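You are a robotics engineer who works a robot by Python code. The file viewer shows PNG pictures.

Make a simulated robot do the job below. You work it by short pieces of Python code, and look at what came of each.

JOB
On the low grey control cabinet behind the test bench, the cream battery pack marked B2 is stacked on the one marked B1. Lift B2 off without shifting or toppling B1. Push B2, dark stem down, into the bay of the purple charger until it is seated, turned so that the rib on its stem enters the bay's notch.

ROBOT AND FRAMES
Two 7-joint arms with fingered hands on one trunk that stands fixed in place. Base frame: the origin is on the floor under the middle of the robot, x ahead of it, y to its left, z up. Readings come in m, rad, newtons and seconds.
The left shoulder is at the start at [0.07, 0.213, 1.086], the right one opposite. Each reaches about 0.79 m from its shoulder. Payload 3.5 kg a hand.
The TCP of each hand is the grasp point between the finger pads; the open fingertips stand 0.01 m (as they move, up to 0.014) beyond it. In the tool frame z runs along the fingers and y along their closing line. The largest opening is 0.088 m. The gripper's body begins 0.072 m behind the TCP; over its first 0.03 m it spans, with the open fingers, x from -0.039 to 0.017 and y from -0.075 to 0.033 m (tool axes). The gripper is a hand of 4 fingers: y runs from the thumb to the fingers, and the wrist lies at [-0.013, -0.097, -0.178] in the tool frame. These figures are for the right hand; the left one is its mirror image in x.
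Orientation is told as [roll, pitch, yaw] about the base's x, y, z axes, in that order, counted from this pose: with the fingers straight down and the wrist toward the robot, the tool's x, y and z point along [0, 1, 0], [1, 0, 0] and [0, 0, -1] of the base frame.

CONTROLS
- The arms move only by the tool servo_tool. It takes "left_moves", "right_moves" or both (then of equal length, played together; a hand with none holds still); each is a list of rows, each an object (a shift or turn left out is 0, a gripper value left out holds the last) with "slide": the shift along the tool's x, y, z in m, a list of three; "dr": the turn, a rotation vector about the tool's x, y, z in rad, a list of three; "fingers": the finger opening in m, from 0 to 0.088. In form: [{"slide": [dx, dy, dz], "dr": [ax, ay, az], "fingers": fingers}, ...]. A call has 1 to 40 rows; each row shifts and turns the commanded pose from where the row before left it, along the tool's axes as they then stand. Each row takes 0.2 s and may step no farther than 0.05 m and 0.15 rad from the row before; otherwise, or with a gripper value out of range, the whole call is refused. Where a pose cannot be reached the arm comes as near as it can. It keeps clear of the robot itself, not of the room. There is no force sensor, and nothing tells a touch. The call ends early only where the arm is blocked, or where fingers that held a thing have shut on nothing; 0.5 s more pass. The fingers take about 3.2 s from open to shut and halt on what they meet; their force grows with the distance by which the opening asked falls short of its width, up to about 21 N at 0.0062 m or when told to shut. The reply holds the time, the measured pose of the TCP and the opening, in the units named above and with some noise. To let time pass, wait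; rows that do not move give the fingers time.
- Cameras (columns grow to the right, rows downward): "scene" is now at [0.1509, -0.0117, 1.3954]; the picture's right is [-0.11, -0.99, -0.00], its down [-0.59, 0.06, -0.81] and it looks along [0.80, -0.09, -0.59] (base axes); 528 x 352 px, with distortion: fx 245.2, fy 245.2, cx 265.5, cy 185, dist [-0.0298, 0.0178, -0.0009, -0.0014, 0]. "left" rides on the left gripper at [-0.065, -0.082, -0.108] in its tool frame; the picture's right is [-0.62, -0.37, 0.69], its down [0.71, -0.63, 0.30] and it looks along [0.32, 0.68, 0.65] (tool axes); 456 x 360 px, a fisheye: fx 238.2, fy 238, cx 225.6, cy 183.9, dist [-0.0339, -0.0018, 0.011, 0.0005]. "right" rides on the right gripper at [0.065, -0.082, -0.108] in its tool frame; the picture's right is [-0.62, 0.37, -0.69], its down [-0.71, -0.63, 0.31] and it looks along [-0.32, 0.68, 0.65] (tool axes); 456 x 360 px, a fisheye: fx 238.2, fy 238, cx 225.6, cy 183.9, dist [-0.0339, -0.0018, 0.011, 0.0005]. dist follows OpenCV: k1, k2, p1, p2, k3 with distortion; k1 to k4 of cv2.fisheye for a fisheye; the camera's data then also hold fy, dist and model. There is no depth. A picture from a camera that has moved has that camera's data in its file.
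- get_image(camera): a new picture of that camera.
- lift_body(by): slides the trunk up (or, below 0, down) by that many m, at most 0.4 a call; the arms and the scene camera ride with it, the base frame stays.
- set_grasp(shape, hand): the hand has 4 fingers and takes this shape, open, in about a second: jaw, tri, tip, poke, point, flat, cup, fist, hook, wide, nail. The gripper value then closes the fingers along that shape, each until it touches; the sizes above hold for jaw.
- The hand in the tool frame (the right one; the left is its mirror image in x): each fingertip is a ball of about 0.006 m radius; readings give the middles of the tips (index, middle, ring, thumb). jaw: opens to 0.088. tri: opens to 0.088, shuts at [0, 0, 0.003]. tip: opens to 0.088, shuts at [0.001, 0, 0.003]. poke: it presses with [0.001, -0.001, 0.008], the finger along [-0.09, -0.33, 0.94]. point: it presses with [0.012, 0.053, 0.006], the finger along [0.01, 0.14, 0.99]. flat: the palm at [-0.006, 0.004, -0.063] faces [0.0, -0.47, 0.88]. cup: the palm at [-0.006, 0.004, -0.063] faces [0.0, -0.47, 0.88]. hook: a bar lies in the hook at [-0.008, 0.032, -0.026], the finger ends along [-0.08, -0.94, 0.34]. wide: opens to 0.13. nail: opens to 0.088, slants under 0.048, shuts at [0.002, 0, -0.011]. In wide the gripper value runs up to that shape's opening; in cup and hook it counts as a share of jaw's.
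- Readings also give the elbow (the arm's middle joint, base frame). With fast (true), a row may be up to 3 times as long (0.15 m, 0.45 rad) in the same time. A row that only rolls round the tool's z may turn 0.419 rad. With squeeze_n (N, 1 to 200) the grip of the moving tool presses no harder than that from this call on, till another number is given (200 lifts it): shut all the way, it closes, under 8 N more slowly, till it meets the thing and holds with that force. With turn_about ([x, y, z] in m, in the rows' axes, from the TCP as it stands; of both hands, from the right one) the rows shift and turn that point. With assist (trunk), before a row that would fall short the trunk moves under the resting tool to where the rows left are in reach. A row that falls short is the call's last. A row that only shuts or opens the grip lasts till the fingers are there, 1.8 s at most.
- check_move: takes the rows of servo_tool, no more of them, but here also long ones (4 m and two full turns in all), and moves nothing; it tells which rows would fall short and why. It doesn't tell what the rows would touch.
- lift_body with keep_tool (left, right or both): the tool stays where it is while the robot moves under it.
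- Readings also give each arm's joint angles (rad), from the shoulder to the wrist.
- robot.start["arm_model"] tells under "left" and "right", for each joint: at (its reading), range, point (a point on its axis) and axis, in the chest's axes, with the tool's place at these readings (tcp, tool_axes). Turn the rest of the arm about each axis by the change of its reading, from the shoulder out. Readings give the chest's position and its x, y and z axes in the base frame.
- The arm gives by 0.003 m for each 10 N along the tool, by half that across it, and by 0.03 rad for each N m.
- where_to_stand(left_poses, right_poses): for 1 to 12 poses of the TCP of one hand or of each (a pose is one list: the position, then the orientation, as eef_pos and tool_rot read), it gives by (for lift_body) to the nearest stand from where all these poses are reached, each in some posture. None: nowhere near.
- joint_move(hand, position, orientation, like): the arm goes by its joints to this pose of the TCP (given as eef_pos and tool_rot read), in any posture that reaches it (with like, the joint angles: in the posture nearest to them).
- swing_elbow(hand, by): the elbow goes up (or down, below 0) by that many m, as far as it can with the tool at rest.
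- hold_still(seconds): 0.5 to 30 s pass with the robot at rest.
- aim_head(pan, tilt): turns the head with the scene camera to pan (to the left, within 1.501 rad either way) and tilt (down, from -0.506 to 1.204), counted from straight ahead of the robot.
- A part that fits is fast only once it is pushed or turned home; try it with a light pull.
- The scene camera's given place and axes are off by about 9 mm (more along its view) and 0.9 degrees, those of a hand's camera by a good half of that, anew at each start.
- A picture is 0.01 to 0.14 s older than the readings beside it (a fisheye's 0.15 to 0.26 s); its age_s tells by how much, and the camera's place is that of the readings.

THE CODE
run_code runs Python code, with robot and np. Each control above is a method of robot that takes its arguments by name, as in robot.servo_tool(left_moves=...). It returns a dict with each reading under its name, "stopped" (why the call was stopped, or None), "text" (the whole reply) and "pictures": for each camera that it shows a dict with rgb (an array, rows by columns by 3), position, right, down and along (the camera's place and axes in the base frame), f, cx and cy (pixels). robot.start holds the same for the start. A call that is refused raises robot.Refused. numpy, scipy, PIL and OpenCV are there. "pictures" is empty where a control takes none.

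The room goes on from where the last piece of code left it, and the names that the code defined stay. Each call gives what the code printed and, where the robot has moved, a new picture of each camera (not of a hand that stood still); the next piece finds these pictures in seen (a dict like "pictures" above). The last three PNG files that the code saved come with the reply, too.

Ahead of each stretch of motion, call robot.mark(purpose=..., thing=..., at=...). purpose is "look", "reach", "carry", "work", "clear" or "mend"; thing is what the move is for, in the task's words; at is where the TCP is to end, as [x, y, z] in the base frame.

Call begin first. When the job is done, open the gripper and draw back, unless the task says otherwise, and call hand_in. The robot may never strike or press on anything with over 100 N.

Request:
begin()

```text
The code runs in /workdir/runs/start0.
time: 0.0
left_eef_pos: [0.5589, 0.0577, 1.194]
left_tool_rot: [0.001, 0.001, 0.001]
left_gripper_width: 0.0877
left_shape: jaw
left_fingertips: [[-0.0043, 0.0491, 0.0021], [0.0086, 0.0497, 0.0035], [0.0225, 0.0498, 0.0004], [-0.0009, -0.0499, 0.0003]]
left_joint angles: [2.74, -0.047, 0.656, 1.19, 0.831, -0.808, -0.269]
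left_elbow: [0.2063, 0.1807, 1.3486]
right_eef_pos: [0.426, -0.3557, 1.1302]
right_tool_rot: [0.001, 0.002, -0.001]
right_gripper_width: 0.0878
right_shape: jaw
right_fingertips: [[0.0056, 0.0492, 0.0016], [-0.0091, 0.0499, 0.0038], [-0.023, 0.0505, 0.0004], [0.0, -0.0493, 0.001]]
right_joint angles: [2.964, -0.199, -0.962, 1.934, -0.911, -0.538, -0.117]
right_elbow: [0.1384, -0.1773, 1.3722]
trunk travel left (down, up): [-0.649, 0.191]
chest position: [0.0025, -0.0005, 1.0856]
chest axes: [[1.0, -0.0002, -0.0025], [0.0002, 1.0, 0.0007], [0.0025, -0.0007, 1.0]]
head pan, tilt: [-0.11, 0.627]
at 0 s; pictures: scene, right, left
```

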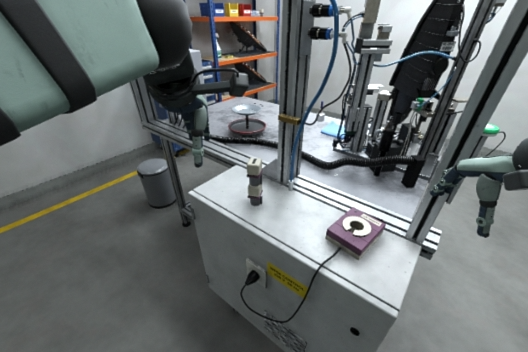

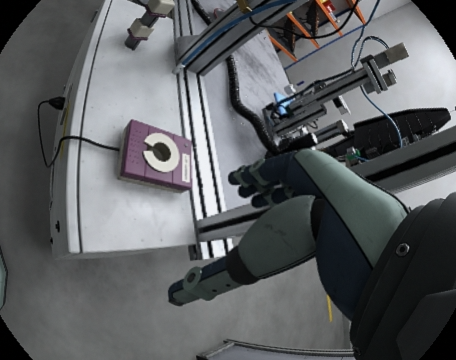

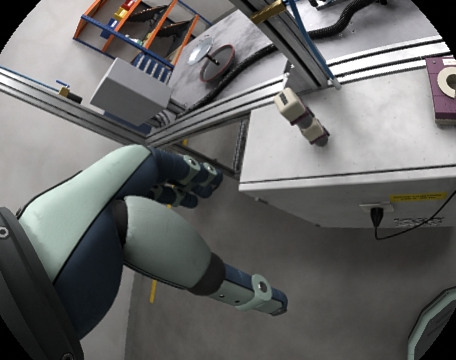

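```python
import cv2, json
from PIL import Image
S=robot.start
print(S.keys())
for k,p in S['pictures'].items():
    print(k,{a:(b if a!='rgb' else b.shape) for a,b in p.items()})
def crop(p,box,s,name):
    im=Image.fromarray(np.asarray(p['rgb']).astype(np.uint8)).crop(box)
    im=im.resize((im.width*s,im.height*s),Image.BICUBIC); im.save(name)
P0=S['pictures']
crop(P0['scene'],(220,140,400,270),6,'a.png')
crop(P0['right'],(100,0,220,210),5,'b.png')
crop(P0['left'],(250,70,350,160),9,'c.png')
print(S['arm_model'])
```

```text
dict_keys(['stopped', 'text', 'time', 'left_eef_pos', 'left_tool_rot', 'left_gripper_width', 'left_shape', 'left_fingertips', 'left_joint angles', 'left_elbow', 'right_eef_pos', 'right_tool_rot', 'right_gripper_width', 'right_shape', 'right_fingertips', 'right_joint angles', 'right_elbow', 'trunk travel left (down, up)', 'chest position', 'chest axes', 'head pan, tilt', 'pictures', 'arm_model'])
scene {'position': array([ 0.1509, -0.0117,  1.3954]), 'right': array([-1.094e-01, -9.940e-01, -4.000e-04]), 'down': array([-0.5851,  0.0648, -0.8083]), 'along': array([ 0.8035, -0.0882, -0.5887]), 'f': 245.2, 'cx': 265.5, 'cy': 185.0, 'fy': 245.2, 'dist': array([-0.0298,  0.0178, -0.0009, -0.0014,  0.    ]), 'model': 'radial', 'age_s': 0.026, 'rgb': (352, 528, 3)}
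right {'position': array([ 0.3421, -0.2897,  1.2371]), 'right': array([ 0.3683, -0.6201,  0.6927]), 'down': array([-0.6313, -0.7138, -0.3032]), 'along': array([ 0.6825, -0.3256, -0.6544]), 'f': 238.2, 'cx': 225.6, 'cy': 183.9, 'fy': 238.0, 'dist': array([-0.0339, -0.0018,  0.011 ,  0.0005]), 'model': 'fisheye', 'age_s': 0.203, 'rgb': (360, 456, 3)}
left {'position': array([ 0.4777, -0.0096,  1.3027]), 'right': array([-0.3689, -0.6189, -0.6934]), 'down': array([-0.6303,  0.7149, -0.3028]), 'along': array([ 0.6831,  0.3254, -0.6539]), 'f': 238.2, 'cx': 225.6, 'cy': 183.9, 'fy': 238.0, 'dist': array([-0.0339, -0.0018,  0.011 ,  0.0005]), 'model': 'fisheye', 'age_s': 0.191, 'rgb': (360, 456, 3)}
{'left': {'at': [2.73982, -0.04712, 0.65624, 1.18962, 0.8313, -0.80809, -0.26843], 'range': [[-1.15192, 2.96706], [-0.40143, 2.56563], [-2.56563, 2.56563], [0.03491, 2.51327], [-1.46608, 1.46608], [-2.00713, 2.00713], [-3.00197, 3.00197]], 'point': [[0.0673, 0.1462, 0.0002], [0.0673, 0.2137, 0.0002], [0.1017, 0.2096, 0.0817], [0.2027, 0.1824, 0.2621], [0.3852, 0.0584, 0.2976], [0.4556, 0.0723, 0.2883], [0.4889, 0.0723, 0.2445]], 'axis': [[0.0, -1.0, 0.0007], [-0.9213, 0.0003, 0.3888], [-0.3883, 0.0464, -0.9204], [0.5767, 0.7912, -0.2035], [0.0931, 0.1838, 0.9785], [0.211, -0.9641, 0.161], [-0.6049, 0.0006, 0.7963]], 'slides': [False, False, False, False, False, False, False], 'tcp': [0.5532, 0.0596, 0.1108], 'tool_axes': [[0.0001, 1.0, -0.0006], [1.0, -0.0001, 0.0039], [0.0039, -0.0006, -1.0]]}, 'right': {'at': [2.96444, -0.19949, -0.96203, 1.934, -0.91193, -0.53774, -0.11694], 'range': [[-1.15192, 2.96706], [-0.40143, 2.56563], [-2.56563, 2.56563], [0.03491, 2.51327], [-1.46608, 1.46608], [-2.00713, 2.00713], [-3.00197, 3.00197]], 'point': [[0.0673, -0.1446, 0.0004], [0.0673, -0.2121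, 0.0005], [0.0824, -0.1945, 0.0859], [0.1347, -0.1767, 0.287], [0.2545, -0.3618, 0.2505], [0.3213, -0.3661, 0.2233], [0.3546, -0.3662, 0.1795]], 'axis': [[0.0, -1.0, 0.0007], [0.9848, -0.0001, -0.1738], [0.1704, 0.1988, 0.9651], [0.7881, 0.5604, -0.2546], [-0.3694, 0.0998, -0.9239], [-0.0932, -0.9932, -0.07], [0.6049, -0.0007, -0.7963]], 'slides': [False, False, False, False, False, False, False], 'tcp': [0.4189, -0.3537, 0.0458], 'tool_axes': [[0.0003, 1.0, -0.0007], [1.0, -0.0003, 0.0039], [0.0039, -0.0007, -1.0]]}}
at 0 s; pictures: a.png, b.png, c.png
```

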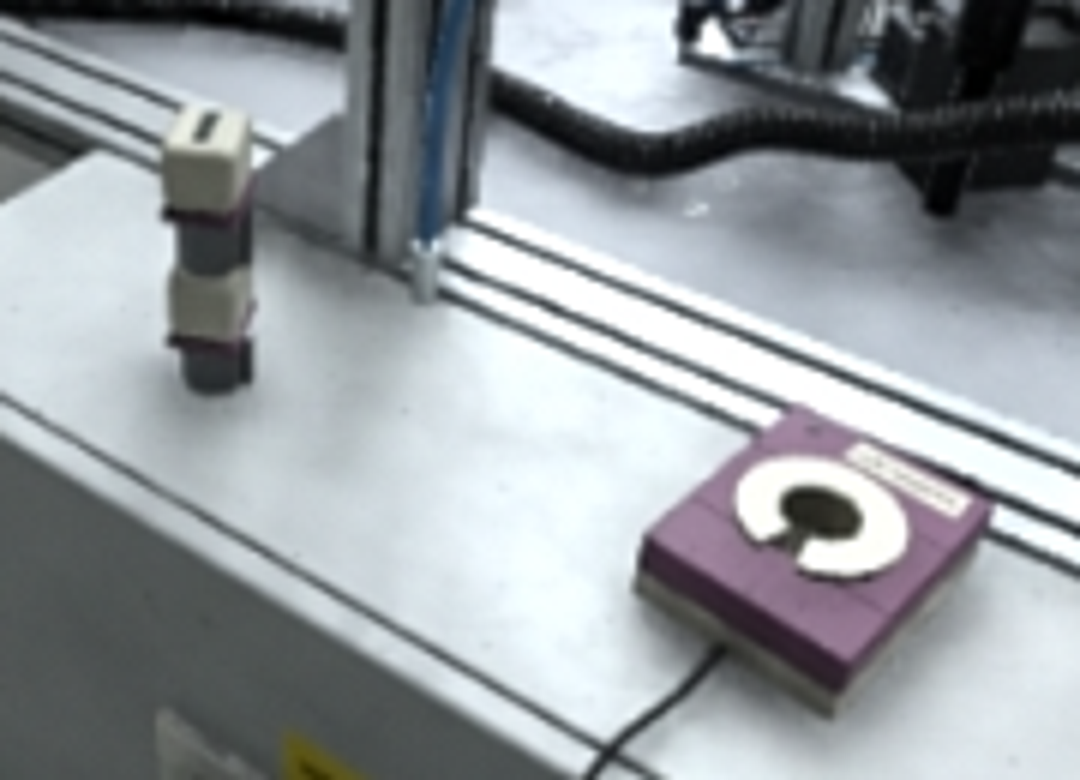

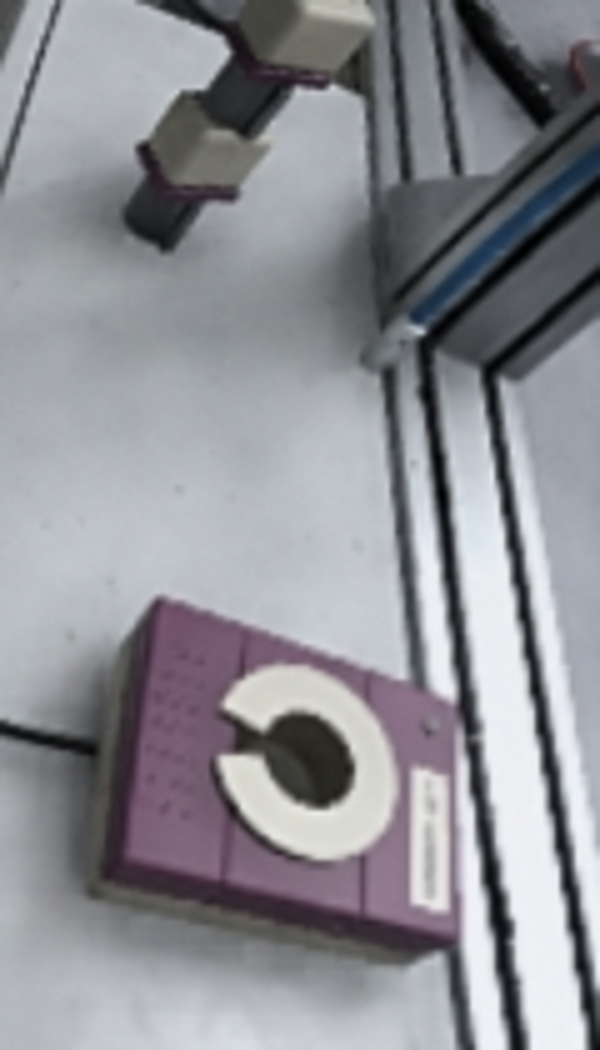

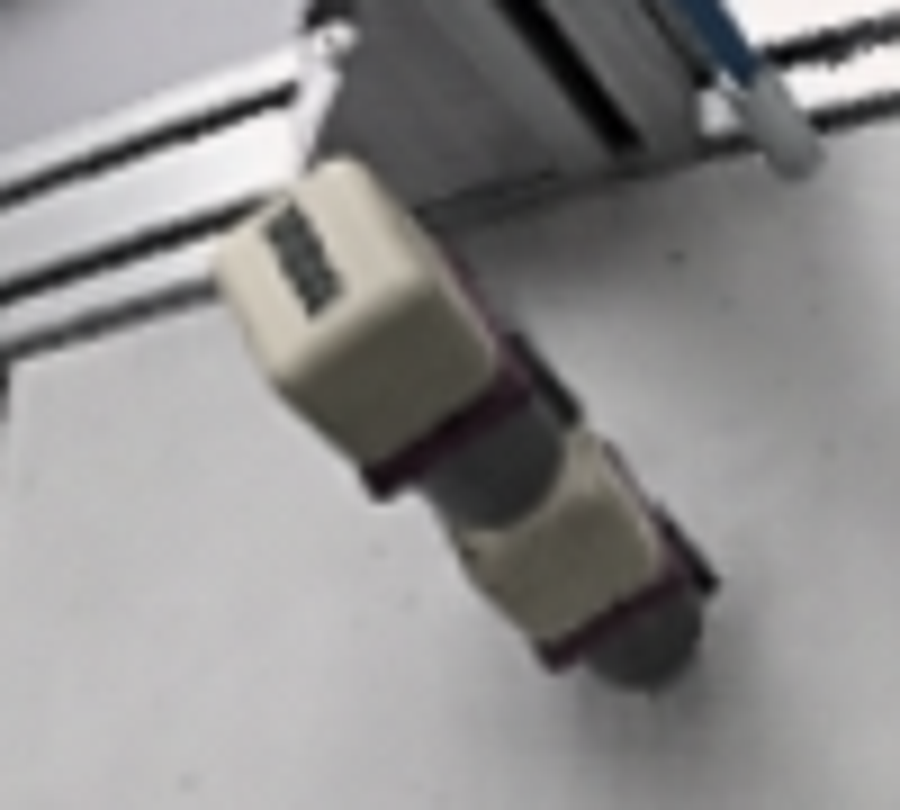

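```python
from scipy.spatial.transform import Rotation as Rot
from scipy.optimize import least_squares
np.set_printoptions(precision=4,suppress=True)
def KM(p): return np.array([[p['f'],0,p['cx']],[0,p['fy'],p['cy']],[0,0,1.]])
def RC(p):
    R=np.array([p['right'],p['down'],p['along']]).T
    u,_,v=np.linalg.svd(R); return u@v
def ray(p,uv):
    pt=np.array(uv,float).reshape(1,1,2)
    if p['model']=='fisheye': n=cv2.fisheye.undistortPoints(pt,KM(p),np.array(p['dist']))
    else: n=cv2.undistortPoints(pt,KM(p),np.array(p['dist']))
    d=RC(p)@np.array([*n.ravel(),1]); return np.array(p['position']),d/np.linalg.norm(d)
def proj(p,X):
    X=np.atleast_2d(np.array(X,float)); Xc=(X-p['position'])@RC(p)
    if p['model']=='fisheye':
        r=np.hypot(Xc[:,0],Xc[:,1]); th=np.arctan2(r,Xc[:,2]); k=p['dist']
        td=th*(1+k[0]*th**2+k[1]*th**4+k[2]*th**6+k[3]*th**8)
        return np.c_[p['f']*td*Xc[:,0]/r+p['cx'],p['fy']*td*Xc[:,1]/r+p['cy']]
    return cv2.projectPoints(Xc.reshape(-1,1,3),np.zeros(3),np.zeros(3),KM(p),np.array(p['dist']))[0].reshape(-1,2)
def tri(obs):
    A=np.zeros((3,3));b=np.zeros(3);rs=[ray(p,uv) for p,uv in obs]
    for o,d in rs:
        M=np.eye(3)-np.outer(d,d);A+=M;b+=M@o
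    X=np.linalg.solve(A,b)
    return X,[round(float(np.linalg.norm(np.cross(X-o,d))),4) for o,d in rs]
def onz(p,uv,z):
    o,d=ray(p,uv); return o+d*(z-o[2])/d[2]
def un(box,s,x,y): return (box[0]+(x+.5)/s-.5,box[1]+(y+.5)/s-.5)
sa=lambda x,y:(P0['scene'],un((220,140),6,x,y))
rb=lambda x,y:(P0['right'],un((100,0),5,x,y))
lc=lambda x,y:(P0['left'],un((250,70),9,x,y))
print('top',tri([sa(206,127),lc(302,260)]))
print('bay',tri([sa(821,513),rb(309,760)]))
print('ch corner FL',tri([sa(645,535),rb(160,598)]))
print('ch corner FR',tri([sa(846,668),rb(124,860)]))
print('ch corner BR',tri([sa(994,505),rb(461,942)]))
print('ch corner BL',tri([sa(795,403),rb(458,703)]))
print('B2 flange near right',tri([sa(232,220),rb(250,72),lc(528,385)]))
print('B1 flange near right',tri([sa(236,349),rb(170,192),lc(688,573)]))
def avg(cam,n=8):
    ims=[];
    for i in range(n):
        r=robot.get_image(camera=cam); p=r['pictures'][cam]; ims.append(p['rgb'].astype(float))
    p=dict(p); p['rgb']=np.mean(ims,0).round().astype(np.uint8); p['r']={k:v for k,v in r.items() if k!='pictures'}; return p
A0={c:avg(c,5) for c in ['scene','right','left']}
for c in A0: print(A0[c]['position'],A0[c]['along'],A0[c]['r'].get('time'))
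crop(A0['scene'],(235,150,275,212),16,'a.png')
crop(A0['right'],(115,0,185,60),14,'b.png')
crop(A0['scene'],(0,0,528,352),3,'c.png')
```

```text
top (array([ 0.8268, -0.0527,  0.9999]), [0.004, 0.004])
bay (array([ 0.6013, -0.3111,  0.9159]), [0.0058, 0.0058])
ch corner FL (array([ 0.6079, -0.2316,  0.9049]), [0.0062, 0.0062])
ch corner FR (array([ 0.5275, -0.2926,  0.9015]), [0.0071, 0.0071])
ch corner BR (array([ 0.6016, -0.3969,  0.9104]), [0.0055, 0.0055])
ch corner BL (array([ 0.687 , -0.3367,  0.9059]), [0.0058, 0.0058])
B2 flange near right (array([ 0.7681, -0.0607,  0.9832]), [0.0057, 0.0021, 0.0045])
B1 flange near right (array([ 0.7693, -0.0616,  0.9023]), [0.0083, 0.0064, 0.0037])
[ 0.1509 -0.0117  1.3954] [ 0.8035 -0.0882 -0.5887] None
[ 0.3421 -0.2897  1.2371] [ 0.6825 -0.3256 -0.6544] None
[ 0.4777 -0.0096  1.3027] [ 0.6831  0.3254 -0.6539] None
at 0 s; pictures: a.png, b.png, c.png
```

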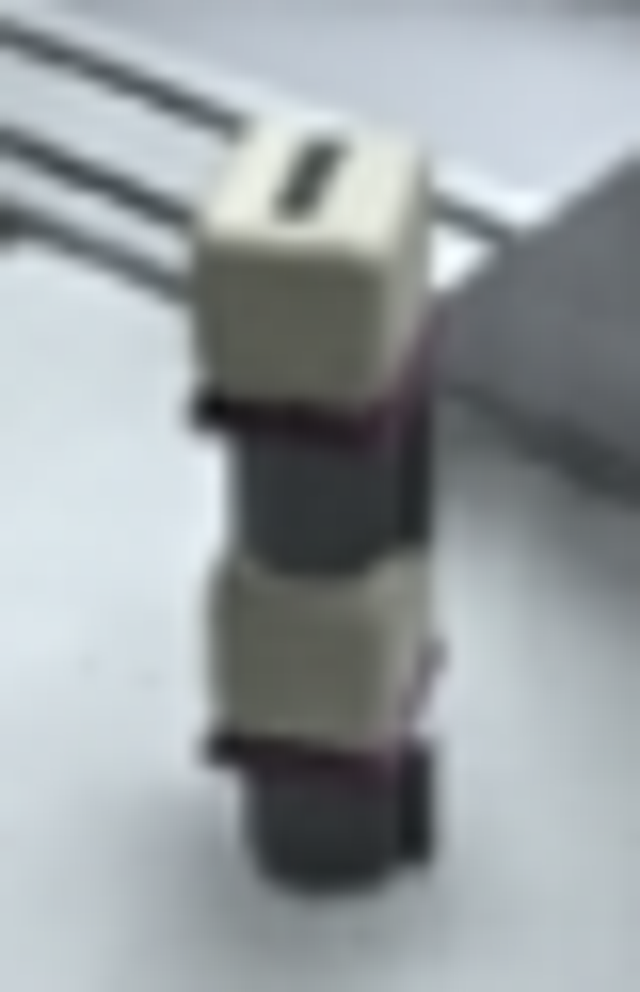

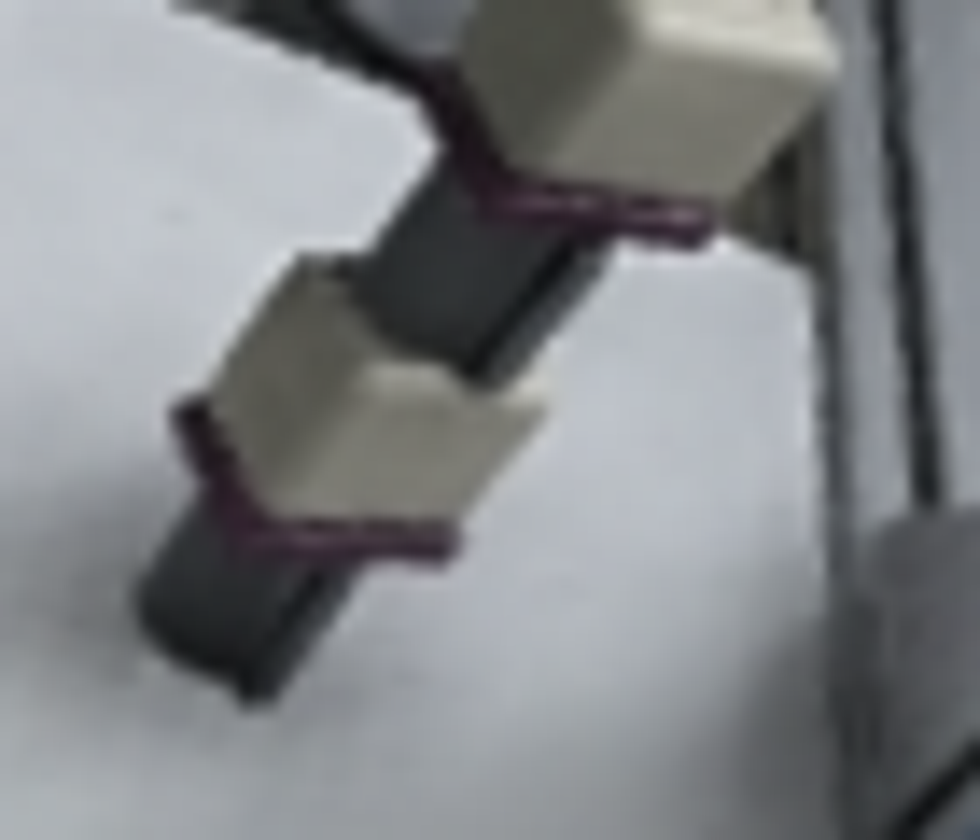

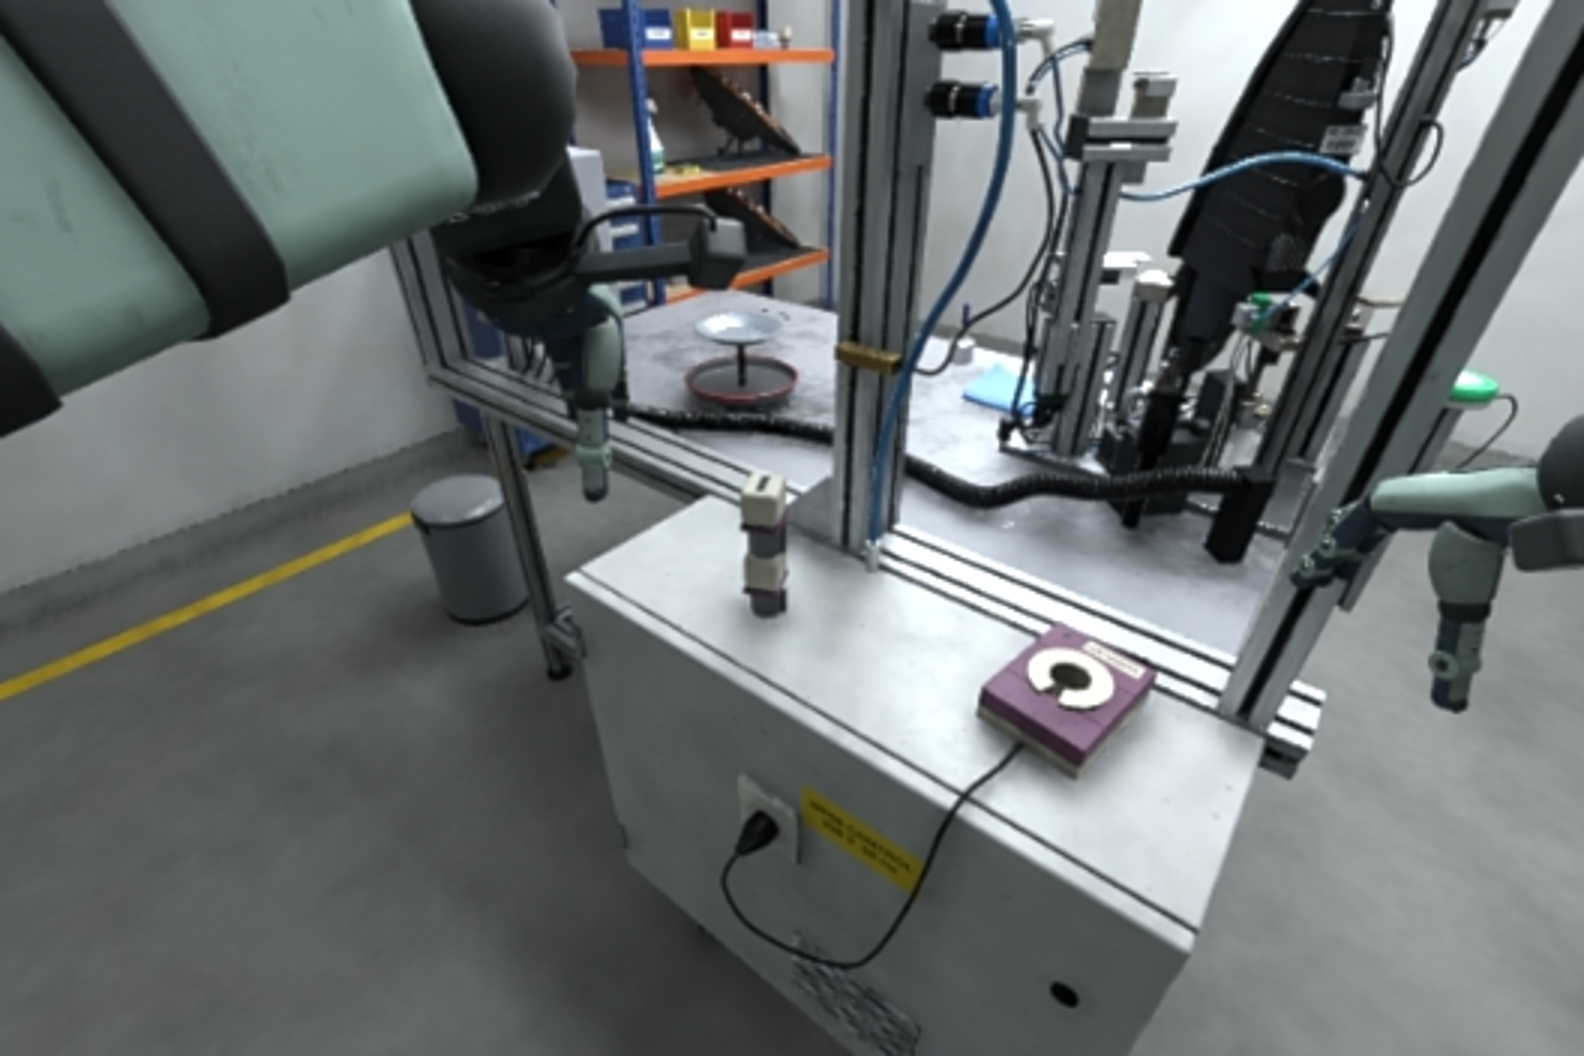

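```python
crop(A0['left'],(0,0,456,360),3,'a.png')
crop(A0['right'],(0,0,456,360),3,'b.png')
crop(A0['left'],(226,40,456,250),6,'c.png')
```

```text
at 0 s; pictures: a.png, b.png, c.png
```

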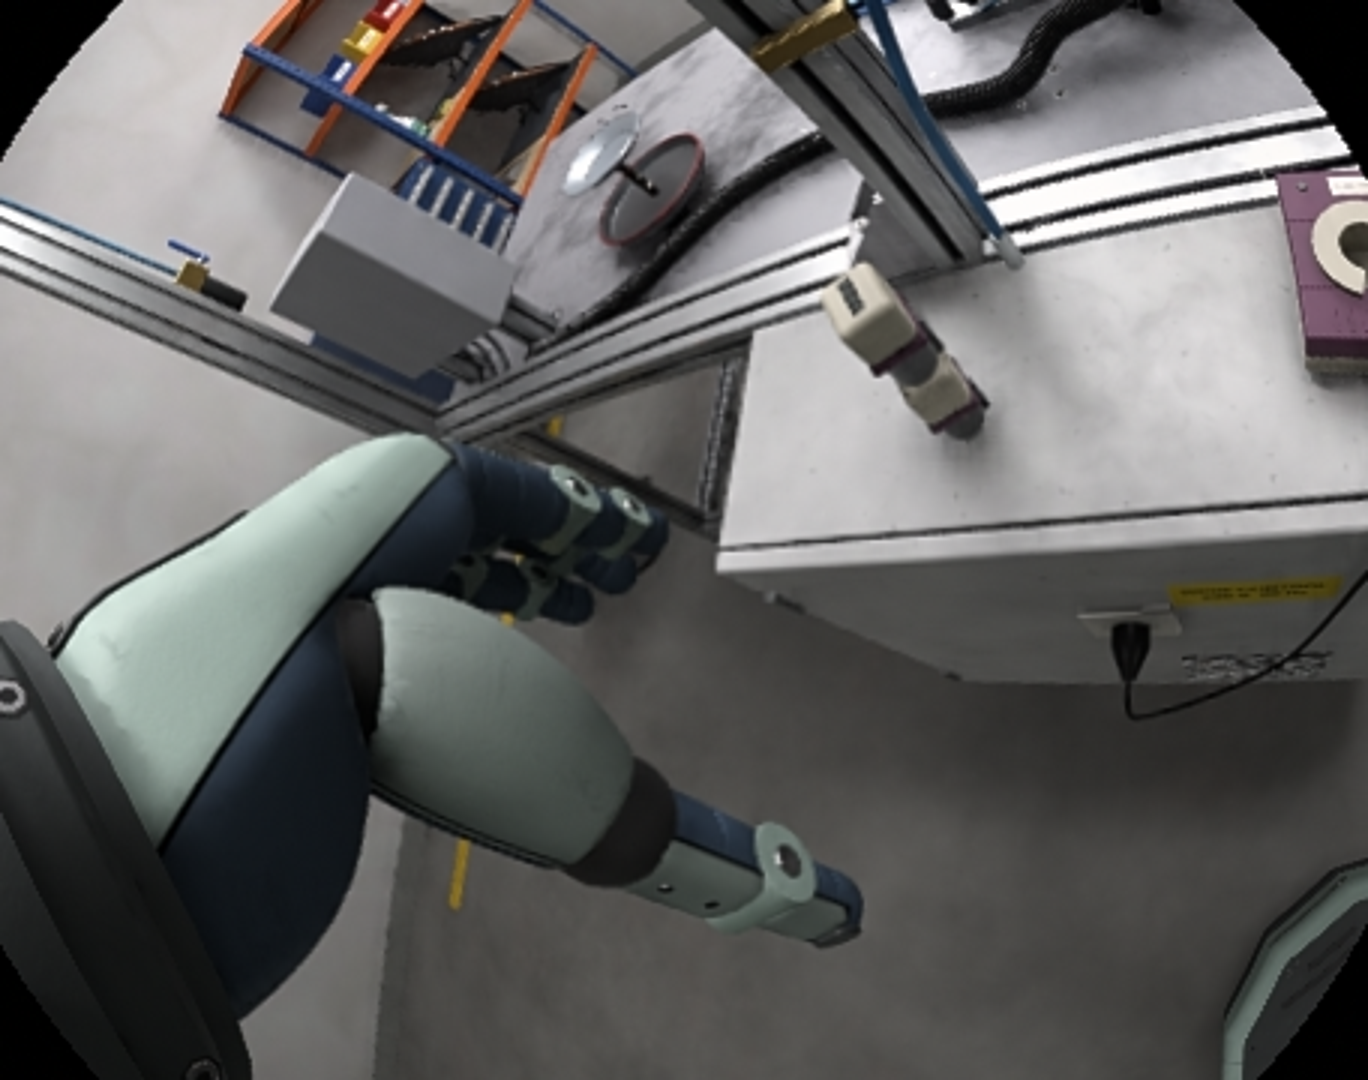

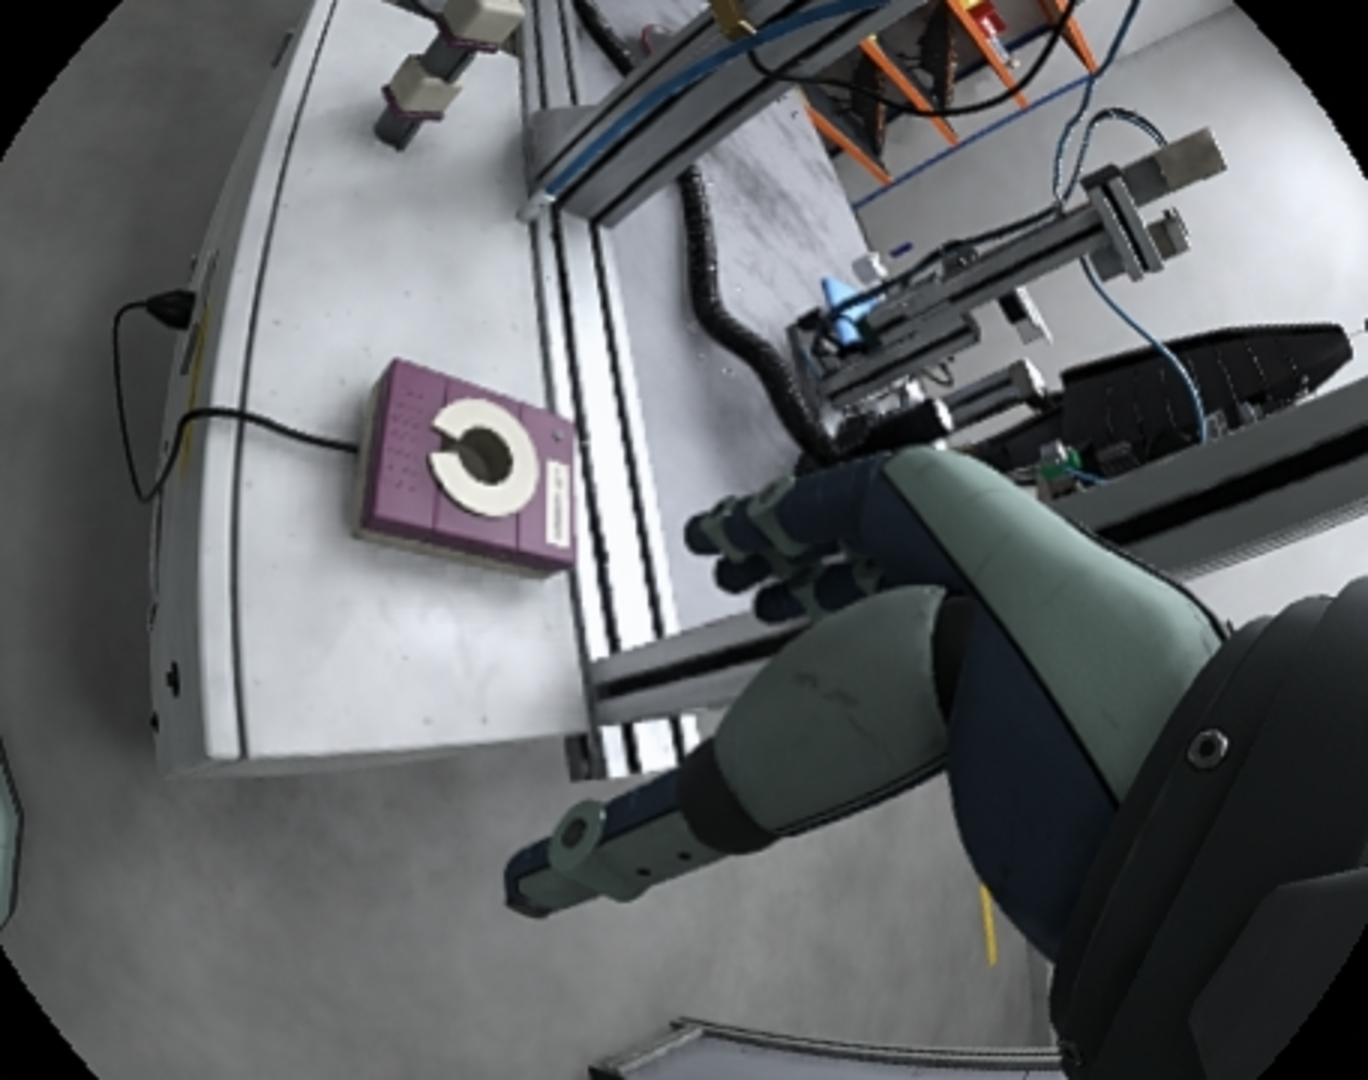

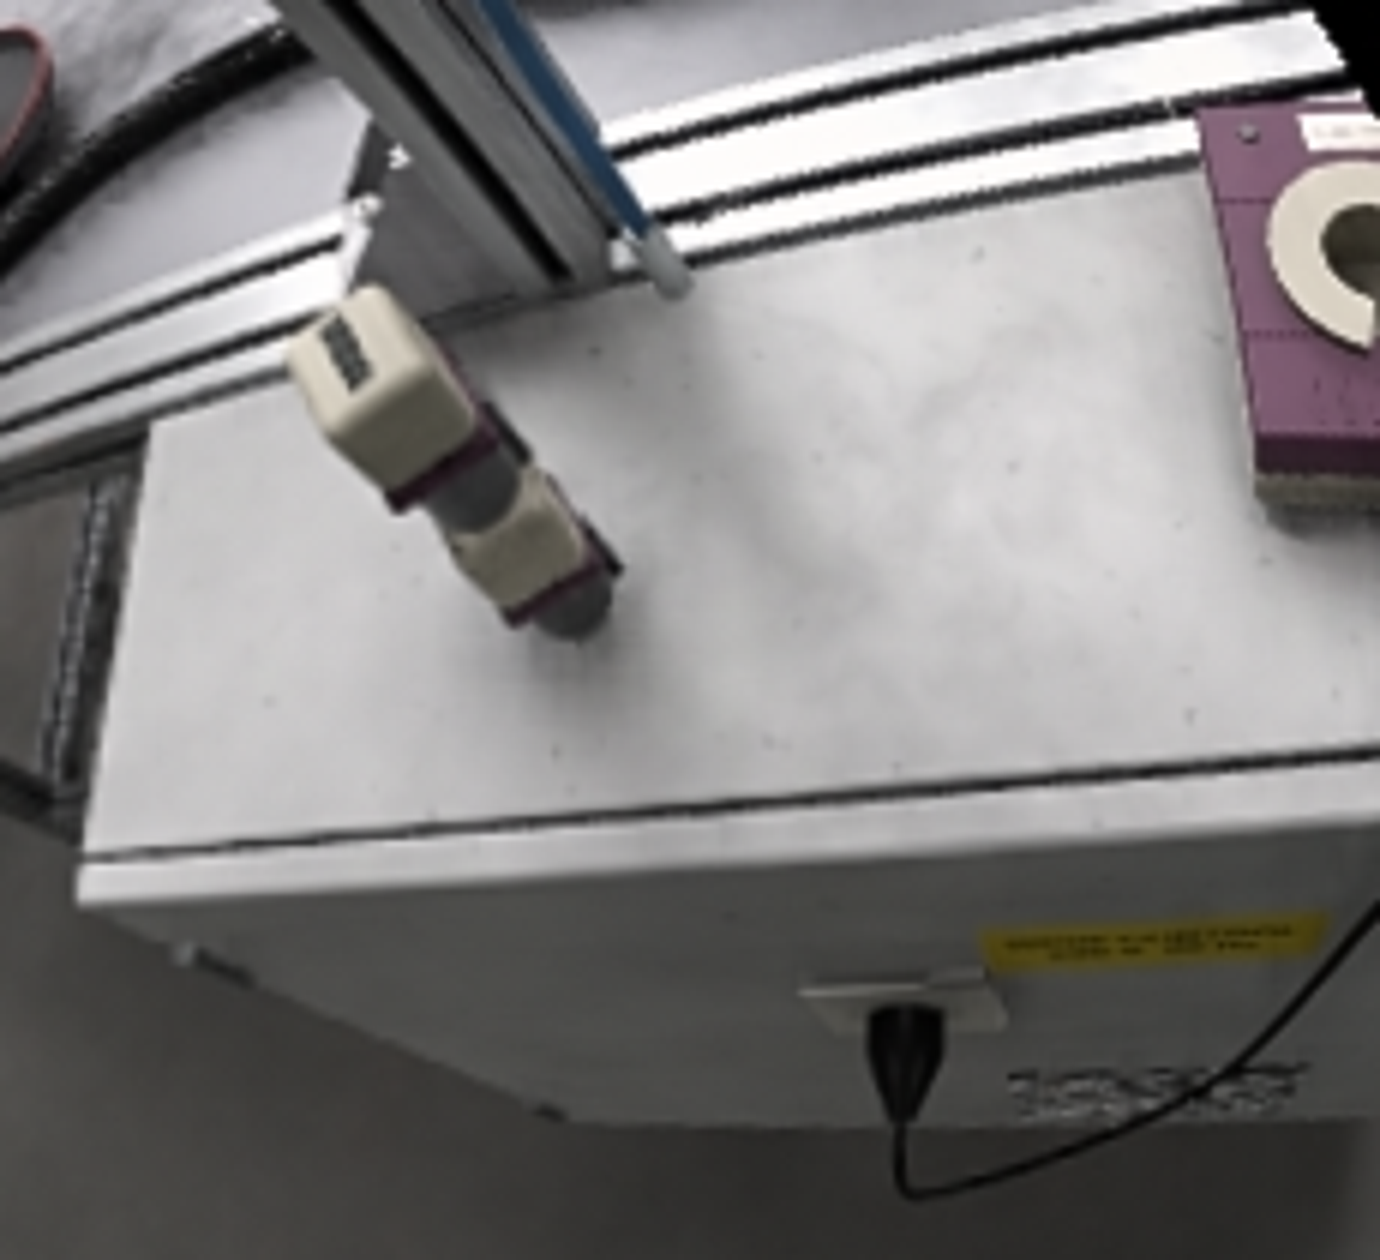

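```python
R0=np.array([[0,1,0],[1,0,0],[0,0,-1.]]).T
def toolR(rpy): return Rot.from_euler('xyz',rpy).as_matrix()@R0
def rpyof(R): return Rot.from_matrix(R@R0.T).as_euler('xyz')
s3=lambda x,y:('scene',un((0,0),3,x,y)); l3=lambda x,y:('left',un((0,0),3,x,y)); r3=lambda x,y:('right',un((0,0),3,x,y))
l6=lambda x,y:('left',un((226,40),6,x,y)); s6=lambda x,y:('scene',un((220,140),6,x,y)); r5=lambda x,y:('right',un((100,0),5,x,y)); l9=lambda x,y:('left',un((250,70),9,x,y))
s16=lambda x,y:('scene',un((235,150),16,x,y)); r14=lambda x,y:('right',un((115,0),14,x,y))
OB={
'cabFL':[s3(565,578),l6(77,903)],'cabLL':[s3(579,570),l6(82,860)],'cabBL':[s6(102,152),l6(152,425)],
'cabLR':[s3(1197,933),r3(243,757)],'cabFR':[s3(1190,951),r3(208,757)],'cabBR':[s3(1264,738),r3(587,733)],
'chFL':[s6(645,535),r5(160,598),l6(1255,435)],'chBL':[s6(795,403),r5(458,703),l6(1198,108)],'led':[s6(815,430),r5(431,725),l6(1248,131)],
'chFR':[s6(846,668),r5(124,860)],'chBR':[s6(994,505),r5(461,942)],'hose':[s6(426,298),r5(368,360),l6(680,292)],
'lab1':[s6(846,458),r5(414,767),l6(1308,148)],'lab2':[s6(862,441),r5(446,772),l6(1299,117)],'ringL':[s6(760,543),r5(220,707),l6(1370,345)],
'ringR':[s6(799,567),r5(218,756)],'bay':[s6(821,513),r5(309,760)],
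'top':[s16(308,180),l9(302,260)],
'f2NR':[s16(375,437),r14(490,208),l9(525,388)],'f2NL':[s16(192,413),r14(422,85),l9(370,487)],
'f1NR':[s16(385,770),r14(250,540),l9(688,573)],'f1NL':[s16(203,748),r14(175,415),l9(543,660)],
'f1FR':[s16(442,650),r14(458,542)],'f2FR':[s16(440,315),r14(712,225)],
'rib1':[s16(420,862),r14(258,705),l9(715,587)],
'dish':[s3(739,327),l3(601,153)],
}
def adj(p,d):
    q=dict(p);R=RC(p);q['position']=np.array(p['position'])+R@d[:3];R2=R@Rot.from_rotvec(d[3:]).as_matrix()
    q['right'],q['down'],q['along']=R2.T;return q
def tipw(S,h,i): return np.array(S[h+'_eef_pos'])+toolR(S[h+'_tool_rot'])@np.array(S[h+'_fingertips'][i])
for h in ['left','right']:
    for i in range(4): print(h,i,(proj(P0[h],tipw(S,h,i))+.5)*3,(proj(P0['scene'],tipw(S,h,i))+.5)*3)
names=list(OB);cams=['scene','left','right']
X0=np.array([tri([(P0[c],uv) for c,uv in OB[n]])[0] for n in names])
sig={'scene':np.array([.005,.005,.008,.009,.009,.009]),'left':np.array([.003,.003,.004,.005,.005,.005])};sig['right']=sig['left']
def res(x):
    C={c:adj(P0[c],x[6*i:6*i+6]) for i,c in enumerate(cams)};X=dict(zip(names,x[18:].reshape(-1,3)));r=[]
    for n in names:
        for c,uv in OB[n]: r+=list((proj(C[c],X[n])[0]-uv)/.5)
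    for i,c in enumerate(cams): r+=list(x[6*i:6*i+6]/sig[c])
    for grp in (['cabFL','cabLL','cabBL','cabLR','cabFR','cabBR','rib1'],['chFL','chBL','chFR','chBR','lab1','lab2']):
        z=np.array([X[n][2] for n in grp]); r+=list((z-z.mean())/.001)
    return np.array(r)
sol=least_squares(res,np.r_[np.zeros(18),X0.ravel()],loss='soft_l1',x_scale=.01)
print(sol.x[:18].reshape(3,6),np.sqrt(np.mean(sol.fun**2)))
XB=dict(zip(names,sol.x[18:].reshape(-1,3)))
for n in names: print(n,XB[n])
C0={c:adj(A0[c],sol.x[6*i:6*i+6]) for i,c in enumerate(cams)}
for h in ['left','right']:
    for i in range(4): print(h,i,(proj(C0[h],tipw(S,h,i))+.5)*3,(proj(C0['scene'],tipw(S,h,i))+.5)*3)
```

```text
left 0 [[638.1939 539.5108]] [[622.9423 405.8604]]
left 1 [[611.9659 575.1329]] [[603.378  408.3979]]
left 2 [[573.1191 607.9241]] [[581.0206 404.96  ]]
left 3 [[807.6297 895.1558]] [[601.3706 479.2094]]
right 0 [[722.6224 521.9977]] [[1286.5182  562.7951]]
right 1 [[750.5739 563.708 ]] [[1306.2163  563.4312]]
right 2 [[790.4937 595.0249]] [[1328.3713  556.9803]]
right 3 [[559.8151 879.1576]] [[1421.1481  675.3599]]
[[ 0.0007 -0.0007  0.0137  0.0154  0.0012  0.0049]
 [ 0.0003  0.0012  0.0049  0.0004  0.0016  0.0018]
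 [ 0.0017  0.0008 -0.0067  0.0047 -0.0039  0.0001]] 0.5689033482804202
cabFL [0.8693 0.1789 0.8776]
cabLL [0.8836 0.1657 0.8776]
cabBL [1.0398 0.0089 0.8775]
cabLR [ 0.393  -0.3207  0.8774]
cabFR [ 0.3805 -0.3075  0.8779]
cabBR [ 0.5474 -0.4763  0.8776]
chFL [ 0.6075 -0.2277  0.915 ]
chBL [ 0.6864 -0.3329  0.9154]
led [ 0.6646 -0.3314  0.9176]
chFR [ 0.5261 -0.2876  0.915 ]
chBR [ 0.6051 -0.3937  0.9153]
hose [ 0.8404 -0.1755  0.8805]
lab1 [ 0.6445 -0.3382  0.9157]
lab2 [ 0.6536 -0.3493  0.9161]
ringL [ 0.5899 -0.2731  0.9226]
ringR [ 0.5746 -0.2849  0.9229]
bay [ 0.6032 -0.3074  0.9228]
top [ 0.7852 -0.0489  1.0349]
f2NR [ 0.7601 -0.0594  0.9934]
f2NL [ 0.7763 -0.0253  0.9907]
f1NR [ 0.7578 -0.0603  0.9185]
f1NL [ 0.775  -0.0244  0.9132]
f1FR [ 0.8002 -0.0736  0.9178]
f2FR [ 0.799  -0.0741  0.9967]
rib1 [ 0.7795 -0.0681  0.8774]
dish [ 1.4418 -0.0558  0.9775]
left 0 [[634.8166 534.674 ]] [[615.6511 415.0813]]
left 1 [[608.0216 571.4545]] [[595.5713 417.7714]]
left 2 [[568.2863 605.2519]] [[572.5708 414.3359]]
left 3 [[810.7633 901.7512]] [[592.1293 490.1247]]
right 0 [[717.5035 523.295 ]] [[1299.4952  572.8328]]
right 1 [[744.829 563.661]] [[1319.6863  573.3725]]
right 2 [[783.6814 594.0281]] [[1342.4062  566.6073]]
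right 3 [[558.7891 862.9734]] [[1444.5085  689.4904]]
at 0 s; pictures: none, as the robot has not moved
```

```python
AM=S['arm_model']
CH0=np.array(S['chest position']);CA=np.array(S['chest axes']).T
def fk(h,q,dz=0,full=False):
    m=AM[h];R=np.eye(3);t=np.zeros(3);pts=[]
    for i in range(7):
        p=np.array(m['point'][i]);a=np.array(m['axis'][i]);a/=np.linalg.norm(a)
        pts.append(R@p+t)
        Ri=Rot.from_rotvec(a*(q[i]-m['at'][i])).as_matrix()
        t=t+R@(p-Ri@p);R=R@Ri
    P=CH0+[0,0,dz]+CA@(R@np.array(m['tcp'])+t);Rt=CA@R@np.array(m['tool_axes']).T
    if full: return P,Rt,np.array([CH0+[0,0,dz]+CA@p for p in pts])
    return P,Rt
print(fk('right',S['right_joint angles']))
def ik(h,P,R,q0,dz=0,w=0.002):
    lo,hi=np.array(AM[h]['range']).T
    def f(q):
        p,r=fk(h,q,dz);return np.r_[(p-P),.2*Rot.from_matrix(r@R.T).as_rotvec(),w*(q-q0)]
    s=least_squares(f,np.clip(q0,lo+1e-3,hi-1e-3),bounds=(lo,hi),max_nfev=60)
    return s.x,np.linalg.norm(s.fun[:6]),np.min(np.r_[s.x-lo,hi-s.x])
def hv(a): a=np.radians(a);return np.array([np.cos(a),np.sin(a),0])
def gR(yh,zh,tilt):
    y=hv(yh);t=np.radians(tilt);z=hv(zh)*np.cos(t)-np.array([0,0,np.sin(t)]);return np.array([np.cross(y,z),y,z]).T
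G=np.array([0.786,-0.049,1.02]);B=np.array([0.603,-0.307,0.948])
for nm,yh,zh in [('A',69,-21),('C',-21,69)]:
  for tilt in [0,15,30,40,50,60,75,90]:
    Rg=gR(yh,zh,tilt);Rp=gR(yh-122,zh-122,tilt)
    o=[]
    for ps in ([list(G)+list(rpyof(Rg))],[list(B)+list(rpyof(Rp))],[list(G)+list(rpyof(Rg)),list(B)+list(rpyof(Rp))]):
        try: o.append(robot.where_to_stand(right_poses=[[float(v) for v in p] for p in ps])['text'])
        except robot.Refused as e: o.append(str(e))
    print(nm,tilt,o)
```

```text
(array([ 0.4214, -0.3546,  1.1298]), array([[ 0.0013,  1.    ,  0.0006],
       [ 1.    , -0.0014,  0.0001],
       [ 0.0001,  0.0006, -1.    ]]))
A 0 ['by: 0.0', 'by: None', 'by: None']
A 15 ['by: 0.0', 'by: None', 'by: None']
A 30 ['by: 0.0', 'by: None', 'by: None']
A 40 ['by: None', 'by: None', 'by: None']
A 50 ['by: None', 'by: 0.0', 'by: None']
A 60 ['by: None', 'by: 0.0', 'by: None']
A 75 ['by: None', 'by: 0.0', 'by: None']
A 90 ['by: None', 'by: 0.0', 'by: None']
C 0 ['by: None', 'by: 0.0', 'by: None']
C 15 ['by: None', 'by: 0.1', 'by: None']
C 30 ['by: None', 'by: 0.0', 'by: None']
C 40 ['by: None', 'by: 0.0', 'by: None']
C 50 ['by: None', 'by: 0.0', 'by: None']
C 60 ['by: None', 'by: 0.0', 'by: None']
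C 75 ['by: None', 'by: None', 'by: None']
C 90 ['by: None', 'by: None', 'by: None']
at 0 s; pictures: scene
```

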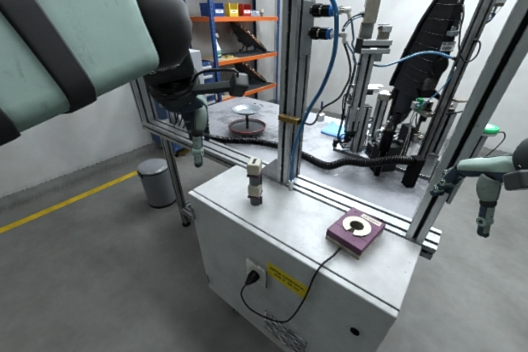

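```python
import time
def rotm(a,t):
    K=np.array([[0,-a[2],a[1]],[a[2],0,-a[0]],[-a[1],a[0],0]]);return np.eye(3)+np.sin(t)*K+(1-np.cos(t))*K@K
MM={h:dict(p=np.array(AM[h]['point']),a=np.array(AM[h]['axis'])/np.linalg.norm(AM[h]['axis'],axis=1)[:,None],at=np.array(AM[h]['at']),tcp=np.array(AM[h]['tcp']),T=np.array(AM[h]['tool_axes']).T,lo=np.array(AM[h]['range'])[:,0],hi=np.array(AM[h]['range'])[:,1]) for h in AM}
def fkj(h,q,dz=0):
    m=MM[h];R=CA.copy();t=CH0+[0,0,dz];pts=np.zeros((7,3));ax=np.zeros((7,3))
    for i in range(7):
        p=m['p'][i];a=m['a'][i];pts[i]=R@p+t;ax[i]=R@a
        Ri=rotm(a,q[i]-m['at'][i]);t=t+R@(p-Ri@p);R=R@Ri
    return R@m['tcp']+t,R@m['T'],pts,ax
def ik2(h,P,R,q0,dz=None,mar=0.03):
    m=MM[h];free=dz is None
    def f(x):
        p,r,_,_=fkj(h,x,x[7] if free else dz);return np.r_[p-P,.2*cv2.Rodrigues(r@R.T)[0].ravel()]
    def J(x):
        p,r,pts,ax=fkj(h,x,x[7] if free else dz);j=np.r_[np.cross(ax,p-pts).T,.2*ax.T]
        return np.c_[j,[0,0,1,0,0,0]] if free else j
    lo=m['lo']+mar;hi=m['hi']-mar;x0=np.clip(q0[:7],lo+1e-4,hi-1e-4)
    if free: lo=np.r_[lo,-.3];hi=np.r_[hi,.18];x0=np.r_[x0,0]
    s=least_squares(f,x0,jac=J,bounds=(lo,hi),max_nfev=40,ftol=1e-4)
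    return s.x,np.linalg.norm(s.fun)
rng=np.random.default_rng(0)
def best(h,P,R,n=6,dz=None,mar=.03):
    b=None
    for i in range(n):
        q0=rng.uniform(MM[h]['lo'],MM[h]['hi']);q0[0]=rng.uniform(.6,2.2);q0[1]=rng.uniform(-.3,.6)
        x,e=ik2(h,P,R,q0,dz,mar)
        if b is None or e<b[1]: b=(x,e)
        if e<1e-4:break
    return b
np.set_printoptions(precision=3,suppress=True,linewidth=200)
t=time.time()
for nm,yh,zh in [('A',69,-21),('C',-21,69)]:
  for tilt in [0,15,30,35,40,45,50,60,75]:
    Rg=gR(yh,zh,tilt);Rp=gR(yh-122,zh-122,tilt)
    a=best('right',G,Rg);b=best('right',B,Rp)
    print(nm,tilt,a[0],round(a[1],4),'|',b[0],round(b[1],4))
print(time.time()-t)
```

```text
A 0 [ 1.577 -0.291 -0.073  0.739  0.014  0.732 -1.486  0.148] 0.0 | [ 1.572 -0.256 -1.569  0.195  0.001 -1.831  0.005 -0.125] 0.0239
A 15 [ 1.854 -0.371 -2.535  0.354 -0.394  0.696  1.024 -0.231] 0.0 | [ 1.594 -0.241 -1.337  0.194 -0.001 -1.814  0.258 -0.078] 0.0176
A 30 [ 1.987 -0.371 -1.027  0.45  -0.701  0.022 -0.224 -0.093] 0.0 | [ 1.613 -0.212 -1.132  0.197 -0.    -1.761  0.473 -0.037] 0.004
A 35 [ 1.886 -0.347 -0.437  0.735 -0.383  0.044 -0.782  0.07 ] 0.0 | [ 1.6   -0.024  2.136  0.177  0.227  1.953 -2.447 -0.057] 0.0
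A 40 [ 1.521 -0.023  1.062  0.46   0.259 -0.097 -2.235  0.167] 0.0 | [ 1.854 -0.227 -0.999  0.33  -0.224 -1.71   0.651 -0.113] 0.0
A 45 [ 1.409 -0.365 -2.356  0.381 -0.376  0.705  1.039  0.103] 0.0 | [ 1.684 -0.247 -1.035  0.461 -0.695 -1.435  1.312  0.037] 0.0
A 50 [ 1.663 -0.151  0.392  0.196 -0.001 -0.614 -1.431  0.078] 0.0019 | [ 1.628 -0.299 -0.695  0.446  0.951 -1.359 -0.079  0.026] 0.0
A 60 [ 1.66  -0.126  0.449  0.196 -0.    -0.705 -1.388  0.087] 0.0196 | [ 1.897 -0.328 -0.398  0.964  0.586 -0.963  0.418  0.062] 0.0
A 75 [ 1.657 -0.09   0.528  0.196 -0.001 -0.828 -1.308  0.096] 0.0472 | [ 2.279 -0.359 -0.889  1.024 -0.607 -1.067  1.148 -0.139] 0.0
C 0 [ 1.262  0.001  2.473  0.092  0.293 -0.472 -1.049  0.092] 0.0 | [ 1.209 -0.368 -1.578  0.375 -0.804 -1.561 -1.979  0.095] 0.0
C 15 [ 1.247 -0.041 -2.439  0.067  0.438  0.313 -2.497  0.121] 0.0001 | [ 1.449 -0.347 -1.512  0.357 -1.424 -1.417 -1.735  0.035] 0.0
C 30 [ 1.517 -0.056 -0.155  0.324 -0.448 -0.006  1.213  0.139] 0.0 | [ 1.316 -0.37  -0.953  0.335  1.4   -1.394  1.879  0.061] 0.0
C 35 [ 1.79   0.022  0.295  0.645 -0.217 -0.168  0.749  0.072] 0.0 | [ 1.513 -0.357 -1.396  0.488 -1.297 -1.238 -2.117  0.073] 0.0
C 40 [ 1.759  0.108  1.076  0.556  0.392 -0.252 -0.031  0.03 ] 0.0 | [ 1.478 -0.371 -0.809  0.406  1.421 -1.415  1.67   0.029] 0.0
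C 45 [ 1.548 -0.18  -2.023  0.066 -0.486  0.46   2.851  0.086] 0.0 | [ 2.161 -0.371 -0.933  0.697 -0.537 -1.657  2.965 -0.205] 0.0001
C 50 [ 1.632 -0.125 -0.135  0.265 -0.29  -0.426  1.048  0.106] 0.0 | [ 1.514 -0.03  -0.605  0.068 -1.241 -1.869 -2.291  0.074] 0.0
C 60 [ 1.67  -0.173  0.057  0.196 -0.001 -0.649  0.71   0.08 ] 0.006 | [ 1.616 -0.316 -0.585  0.557  0.961 -1.456  1.886  0.072] 0.0
C 75 [ 1.669 -0.254 -0.202  0.196  0.    -0.741  0.779  0.094] 0.0232 | [ 1.718 -0.215 -0.595  0.513  0.534 -1.677  2.016  0.044] 0.0
2.876052141189575
at 0 s; pictures: none, as the robot has not moved
```

```python
def rows_from(P,R,poses,fing=None):
    rows=[]
    for i,(p,r) in enumerate(poses):
        row={'slide':[float(v) for v in R.T@(np.array(p)-P)],'dr':[float(v) for v in Rot.from_matrix(R.T@r).as_rotvec()]}
        if fing is not None: row['fingers']=float(fing[i] if np.ndim(fing) else fing)
        rows.append(row);P=np.array(p);R=r
    return rows
Pr=np.array(S['right_eef_pos']);Rr=toolR(S['right_tool_rot'])
for nm,yh,zh,tilt in [('C',-21,69,20),('C',-21,69,30),('C',-21,69,40),('A',69,-21,35),('A',69,-21,40)]:
    Rg=gR(yh,zh,tilt);Rp=gR(yh-122,zh-122,tilt)
    ps=[(G-0.08*Rg[:,2],Rg),(G,Rg),(G+[0,0,.03],Rg),(B+[0,0,.08],Rp),(B,Rp)]
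    r=robot.check_move(right_moves=rows_from(Pr,Rr,ps));print(nm,tilt,r['text'])
    r=robot.check_move(right_moves=rows_from(Pr,Rr,ps[:2]));print('   ',r['text'])
print(r.keys())
```

```text
C 20 right hand would fall short: row 4, 5 (row 4: the arm would meet the robot's body; short by 0.053 m and 0.349 rad; the last pose is in reach with the trunk moved by 0.05 m; with assist the robot looks for a place from which the rows are in reach)
right fingertips at the last pose, as now bent (base frame): [[0.564, -0.338, 0.952], [0.561, -0.336, 0.938], [0.556, -0.33, 0.926], [0.641, -0.276, 0.947]]
    every row is in reach
right fingertips at the last pose, as now bent (base frame): [[0.83, -0.062, 1.024], [0.83, -0.066, 1.01], [0.827, -0.073, 0.998], [0.737, -0.029, 1.019]]
C 30 right hand would fall short: row 4, 5 (row 4: the arm would meet the robot's body; short by 0.041 m and 0.262 rad; the last pose is in reach with the trunk moved by 0.05 m; with assist the robot looks for a place from which the rows are in reach)
right fingertips at the last pose, as now bent (base frame): [[0.564, -0.339, 0.951], [0.56, -0.334, 0.938], [0.554, -0.327, 0.928], [0.641, -0.276, 0.947]]
    every row is in reach
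right fingertips at the last pose, as now bent (base frame): [[0.831, -0.061, 1.023], [0.829, -0.067, 1.01], [0.826, -0.076, 1.0], [0.737, -0.029, 1.019]]
C 40 right hand would fall short: row 4, 5 (row 4: the arm would meet the robot's body; short by 0.038 m and 0.244 rad; another posture of the arm reaches the last pose; with assist the robot looks for a place from which the rows are in reach)
right fingertips at the last pose, as now bent (base frame): [[0.564, -0.339, 0.95], [0.559, -0.333, 0.939], [0.552, -0.324, 0.93], [0.641, -0.276, 0.947]]
    every row is in reach
right fingertips at the last pose, as now bent (base frame): [[0.831, -0.061, 1.022], [0.829, -0.069, 1.011], [0.825, -0.079, 1.002], [0.737, -0.029, 1.019]]
A 35 right hand would fall short: row 4, 5 (row 4: the arm would meet the robot's body; short by 0.139 m and 0.942 rad; another posture of the arm reaches the last pose; with assist the robot looks for a place from which the rows are in reach)
right fingertips at the last pose, as now bent (base frame): [[0.631, -0.344, 0.943], [0.625, -0.35, 0.953], [0.62, -0.354, 0.967], [0.57, -0.266, 0.947]]
    every row is in reach
right fingertips at the last pose, as now bent (base frame): [[0.8, -0.001, 1.015], [0.808, -0.004, 1.025], [0.813, -0.006, 1.039], [0.766, -0.095, 1.019]]
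A 40 right hand would fall short: row 4 (row 4: the arm would meet the robot's body; short by 0.117 m and 0.803 rad; another posture of the arm reaches the last pose; with assist the robot looks for a place from which the rows are in reach)
right fingertips at the last pose, as now bent (base frame): [[0.632, -0.344, 0.943], [0.624, -0.351, 0.953], [0.619, -0.355, 0.965], [0.57, -0.266, 0.947]]
    every row is in reach
right fingertips at the last pose, as now bent (base frame): [[0.799, -0.001, 1.015], [0.809, -0.004, 1.025], [0.815, -0.006, 1.037], [0.766, -0.095, 1.019]]
dict_keys(['stopped', 'text', 'every row is in reach', 'right fingertips at the last pose, as now bent (base frame)', 'pictures'])
at 0 s; pictures: scene
```

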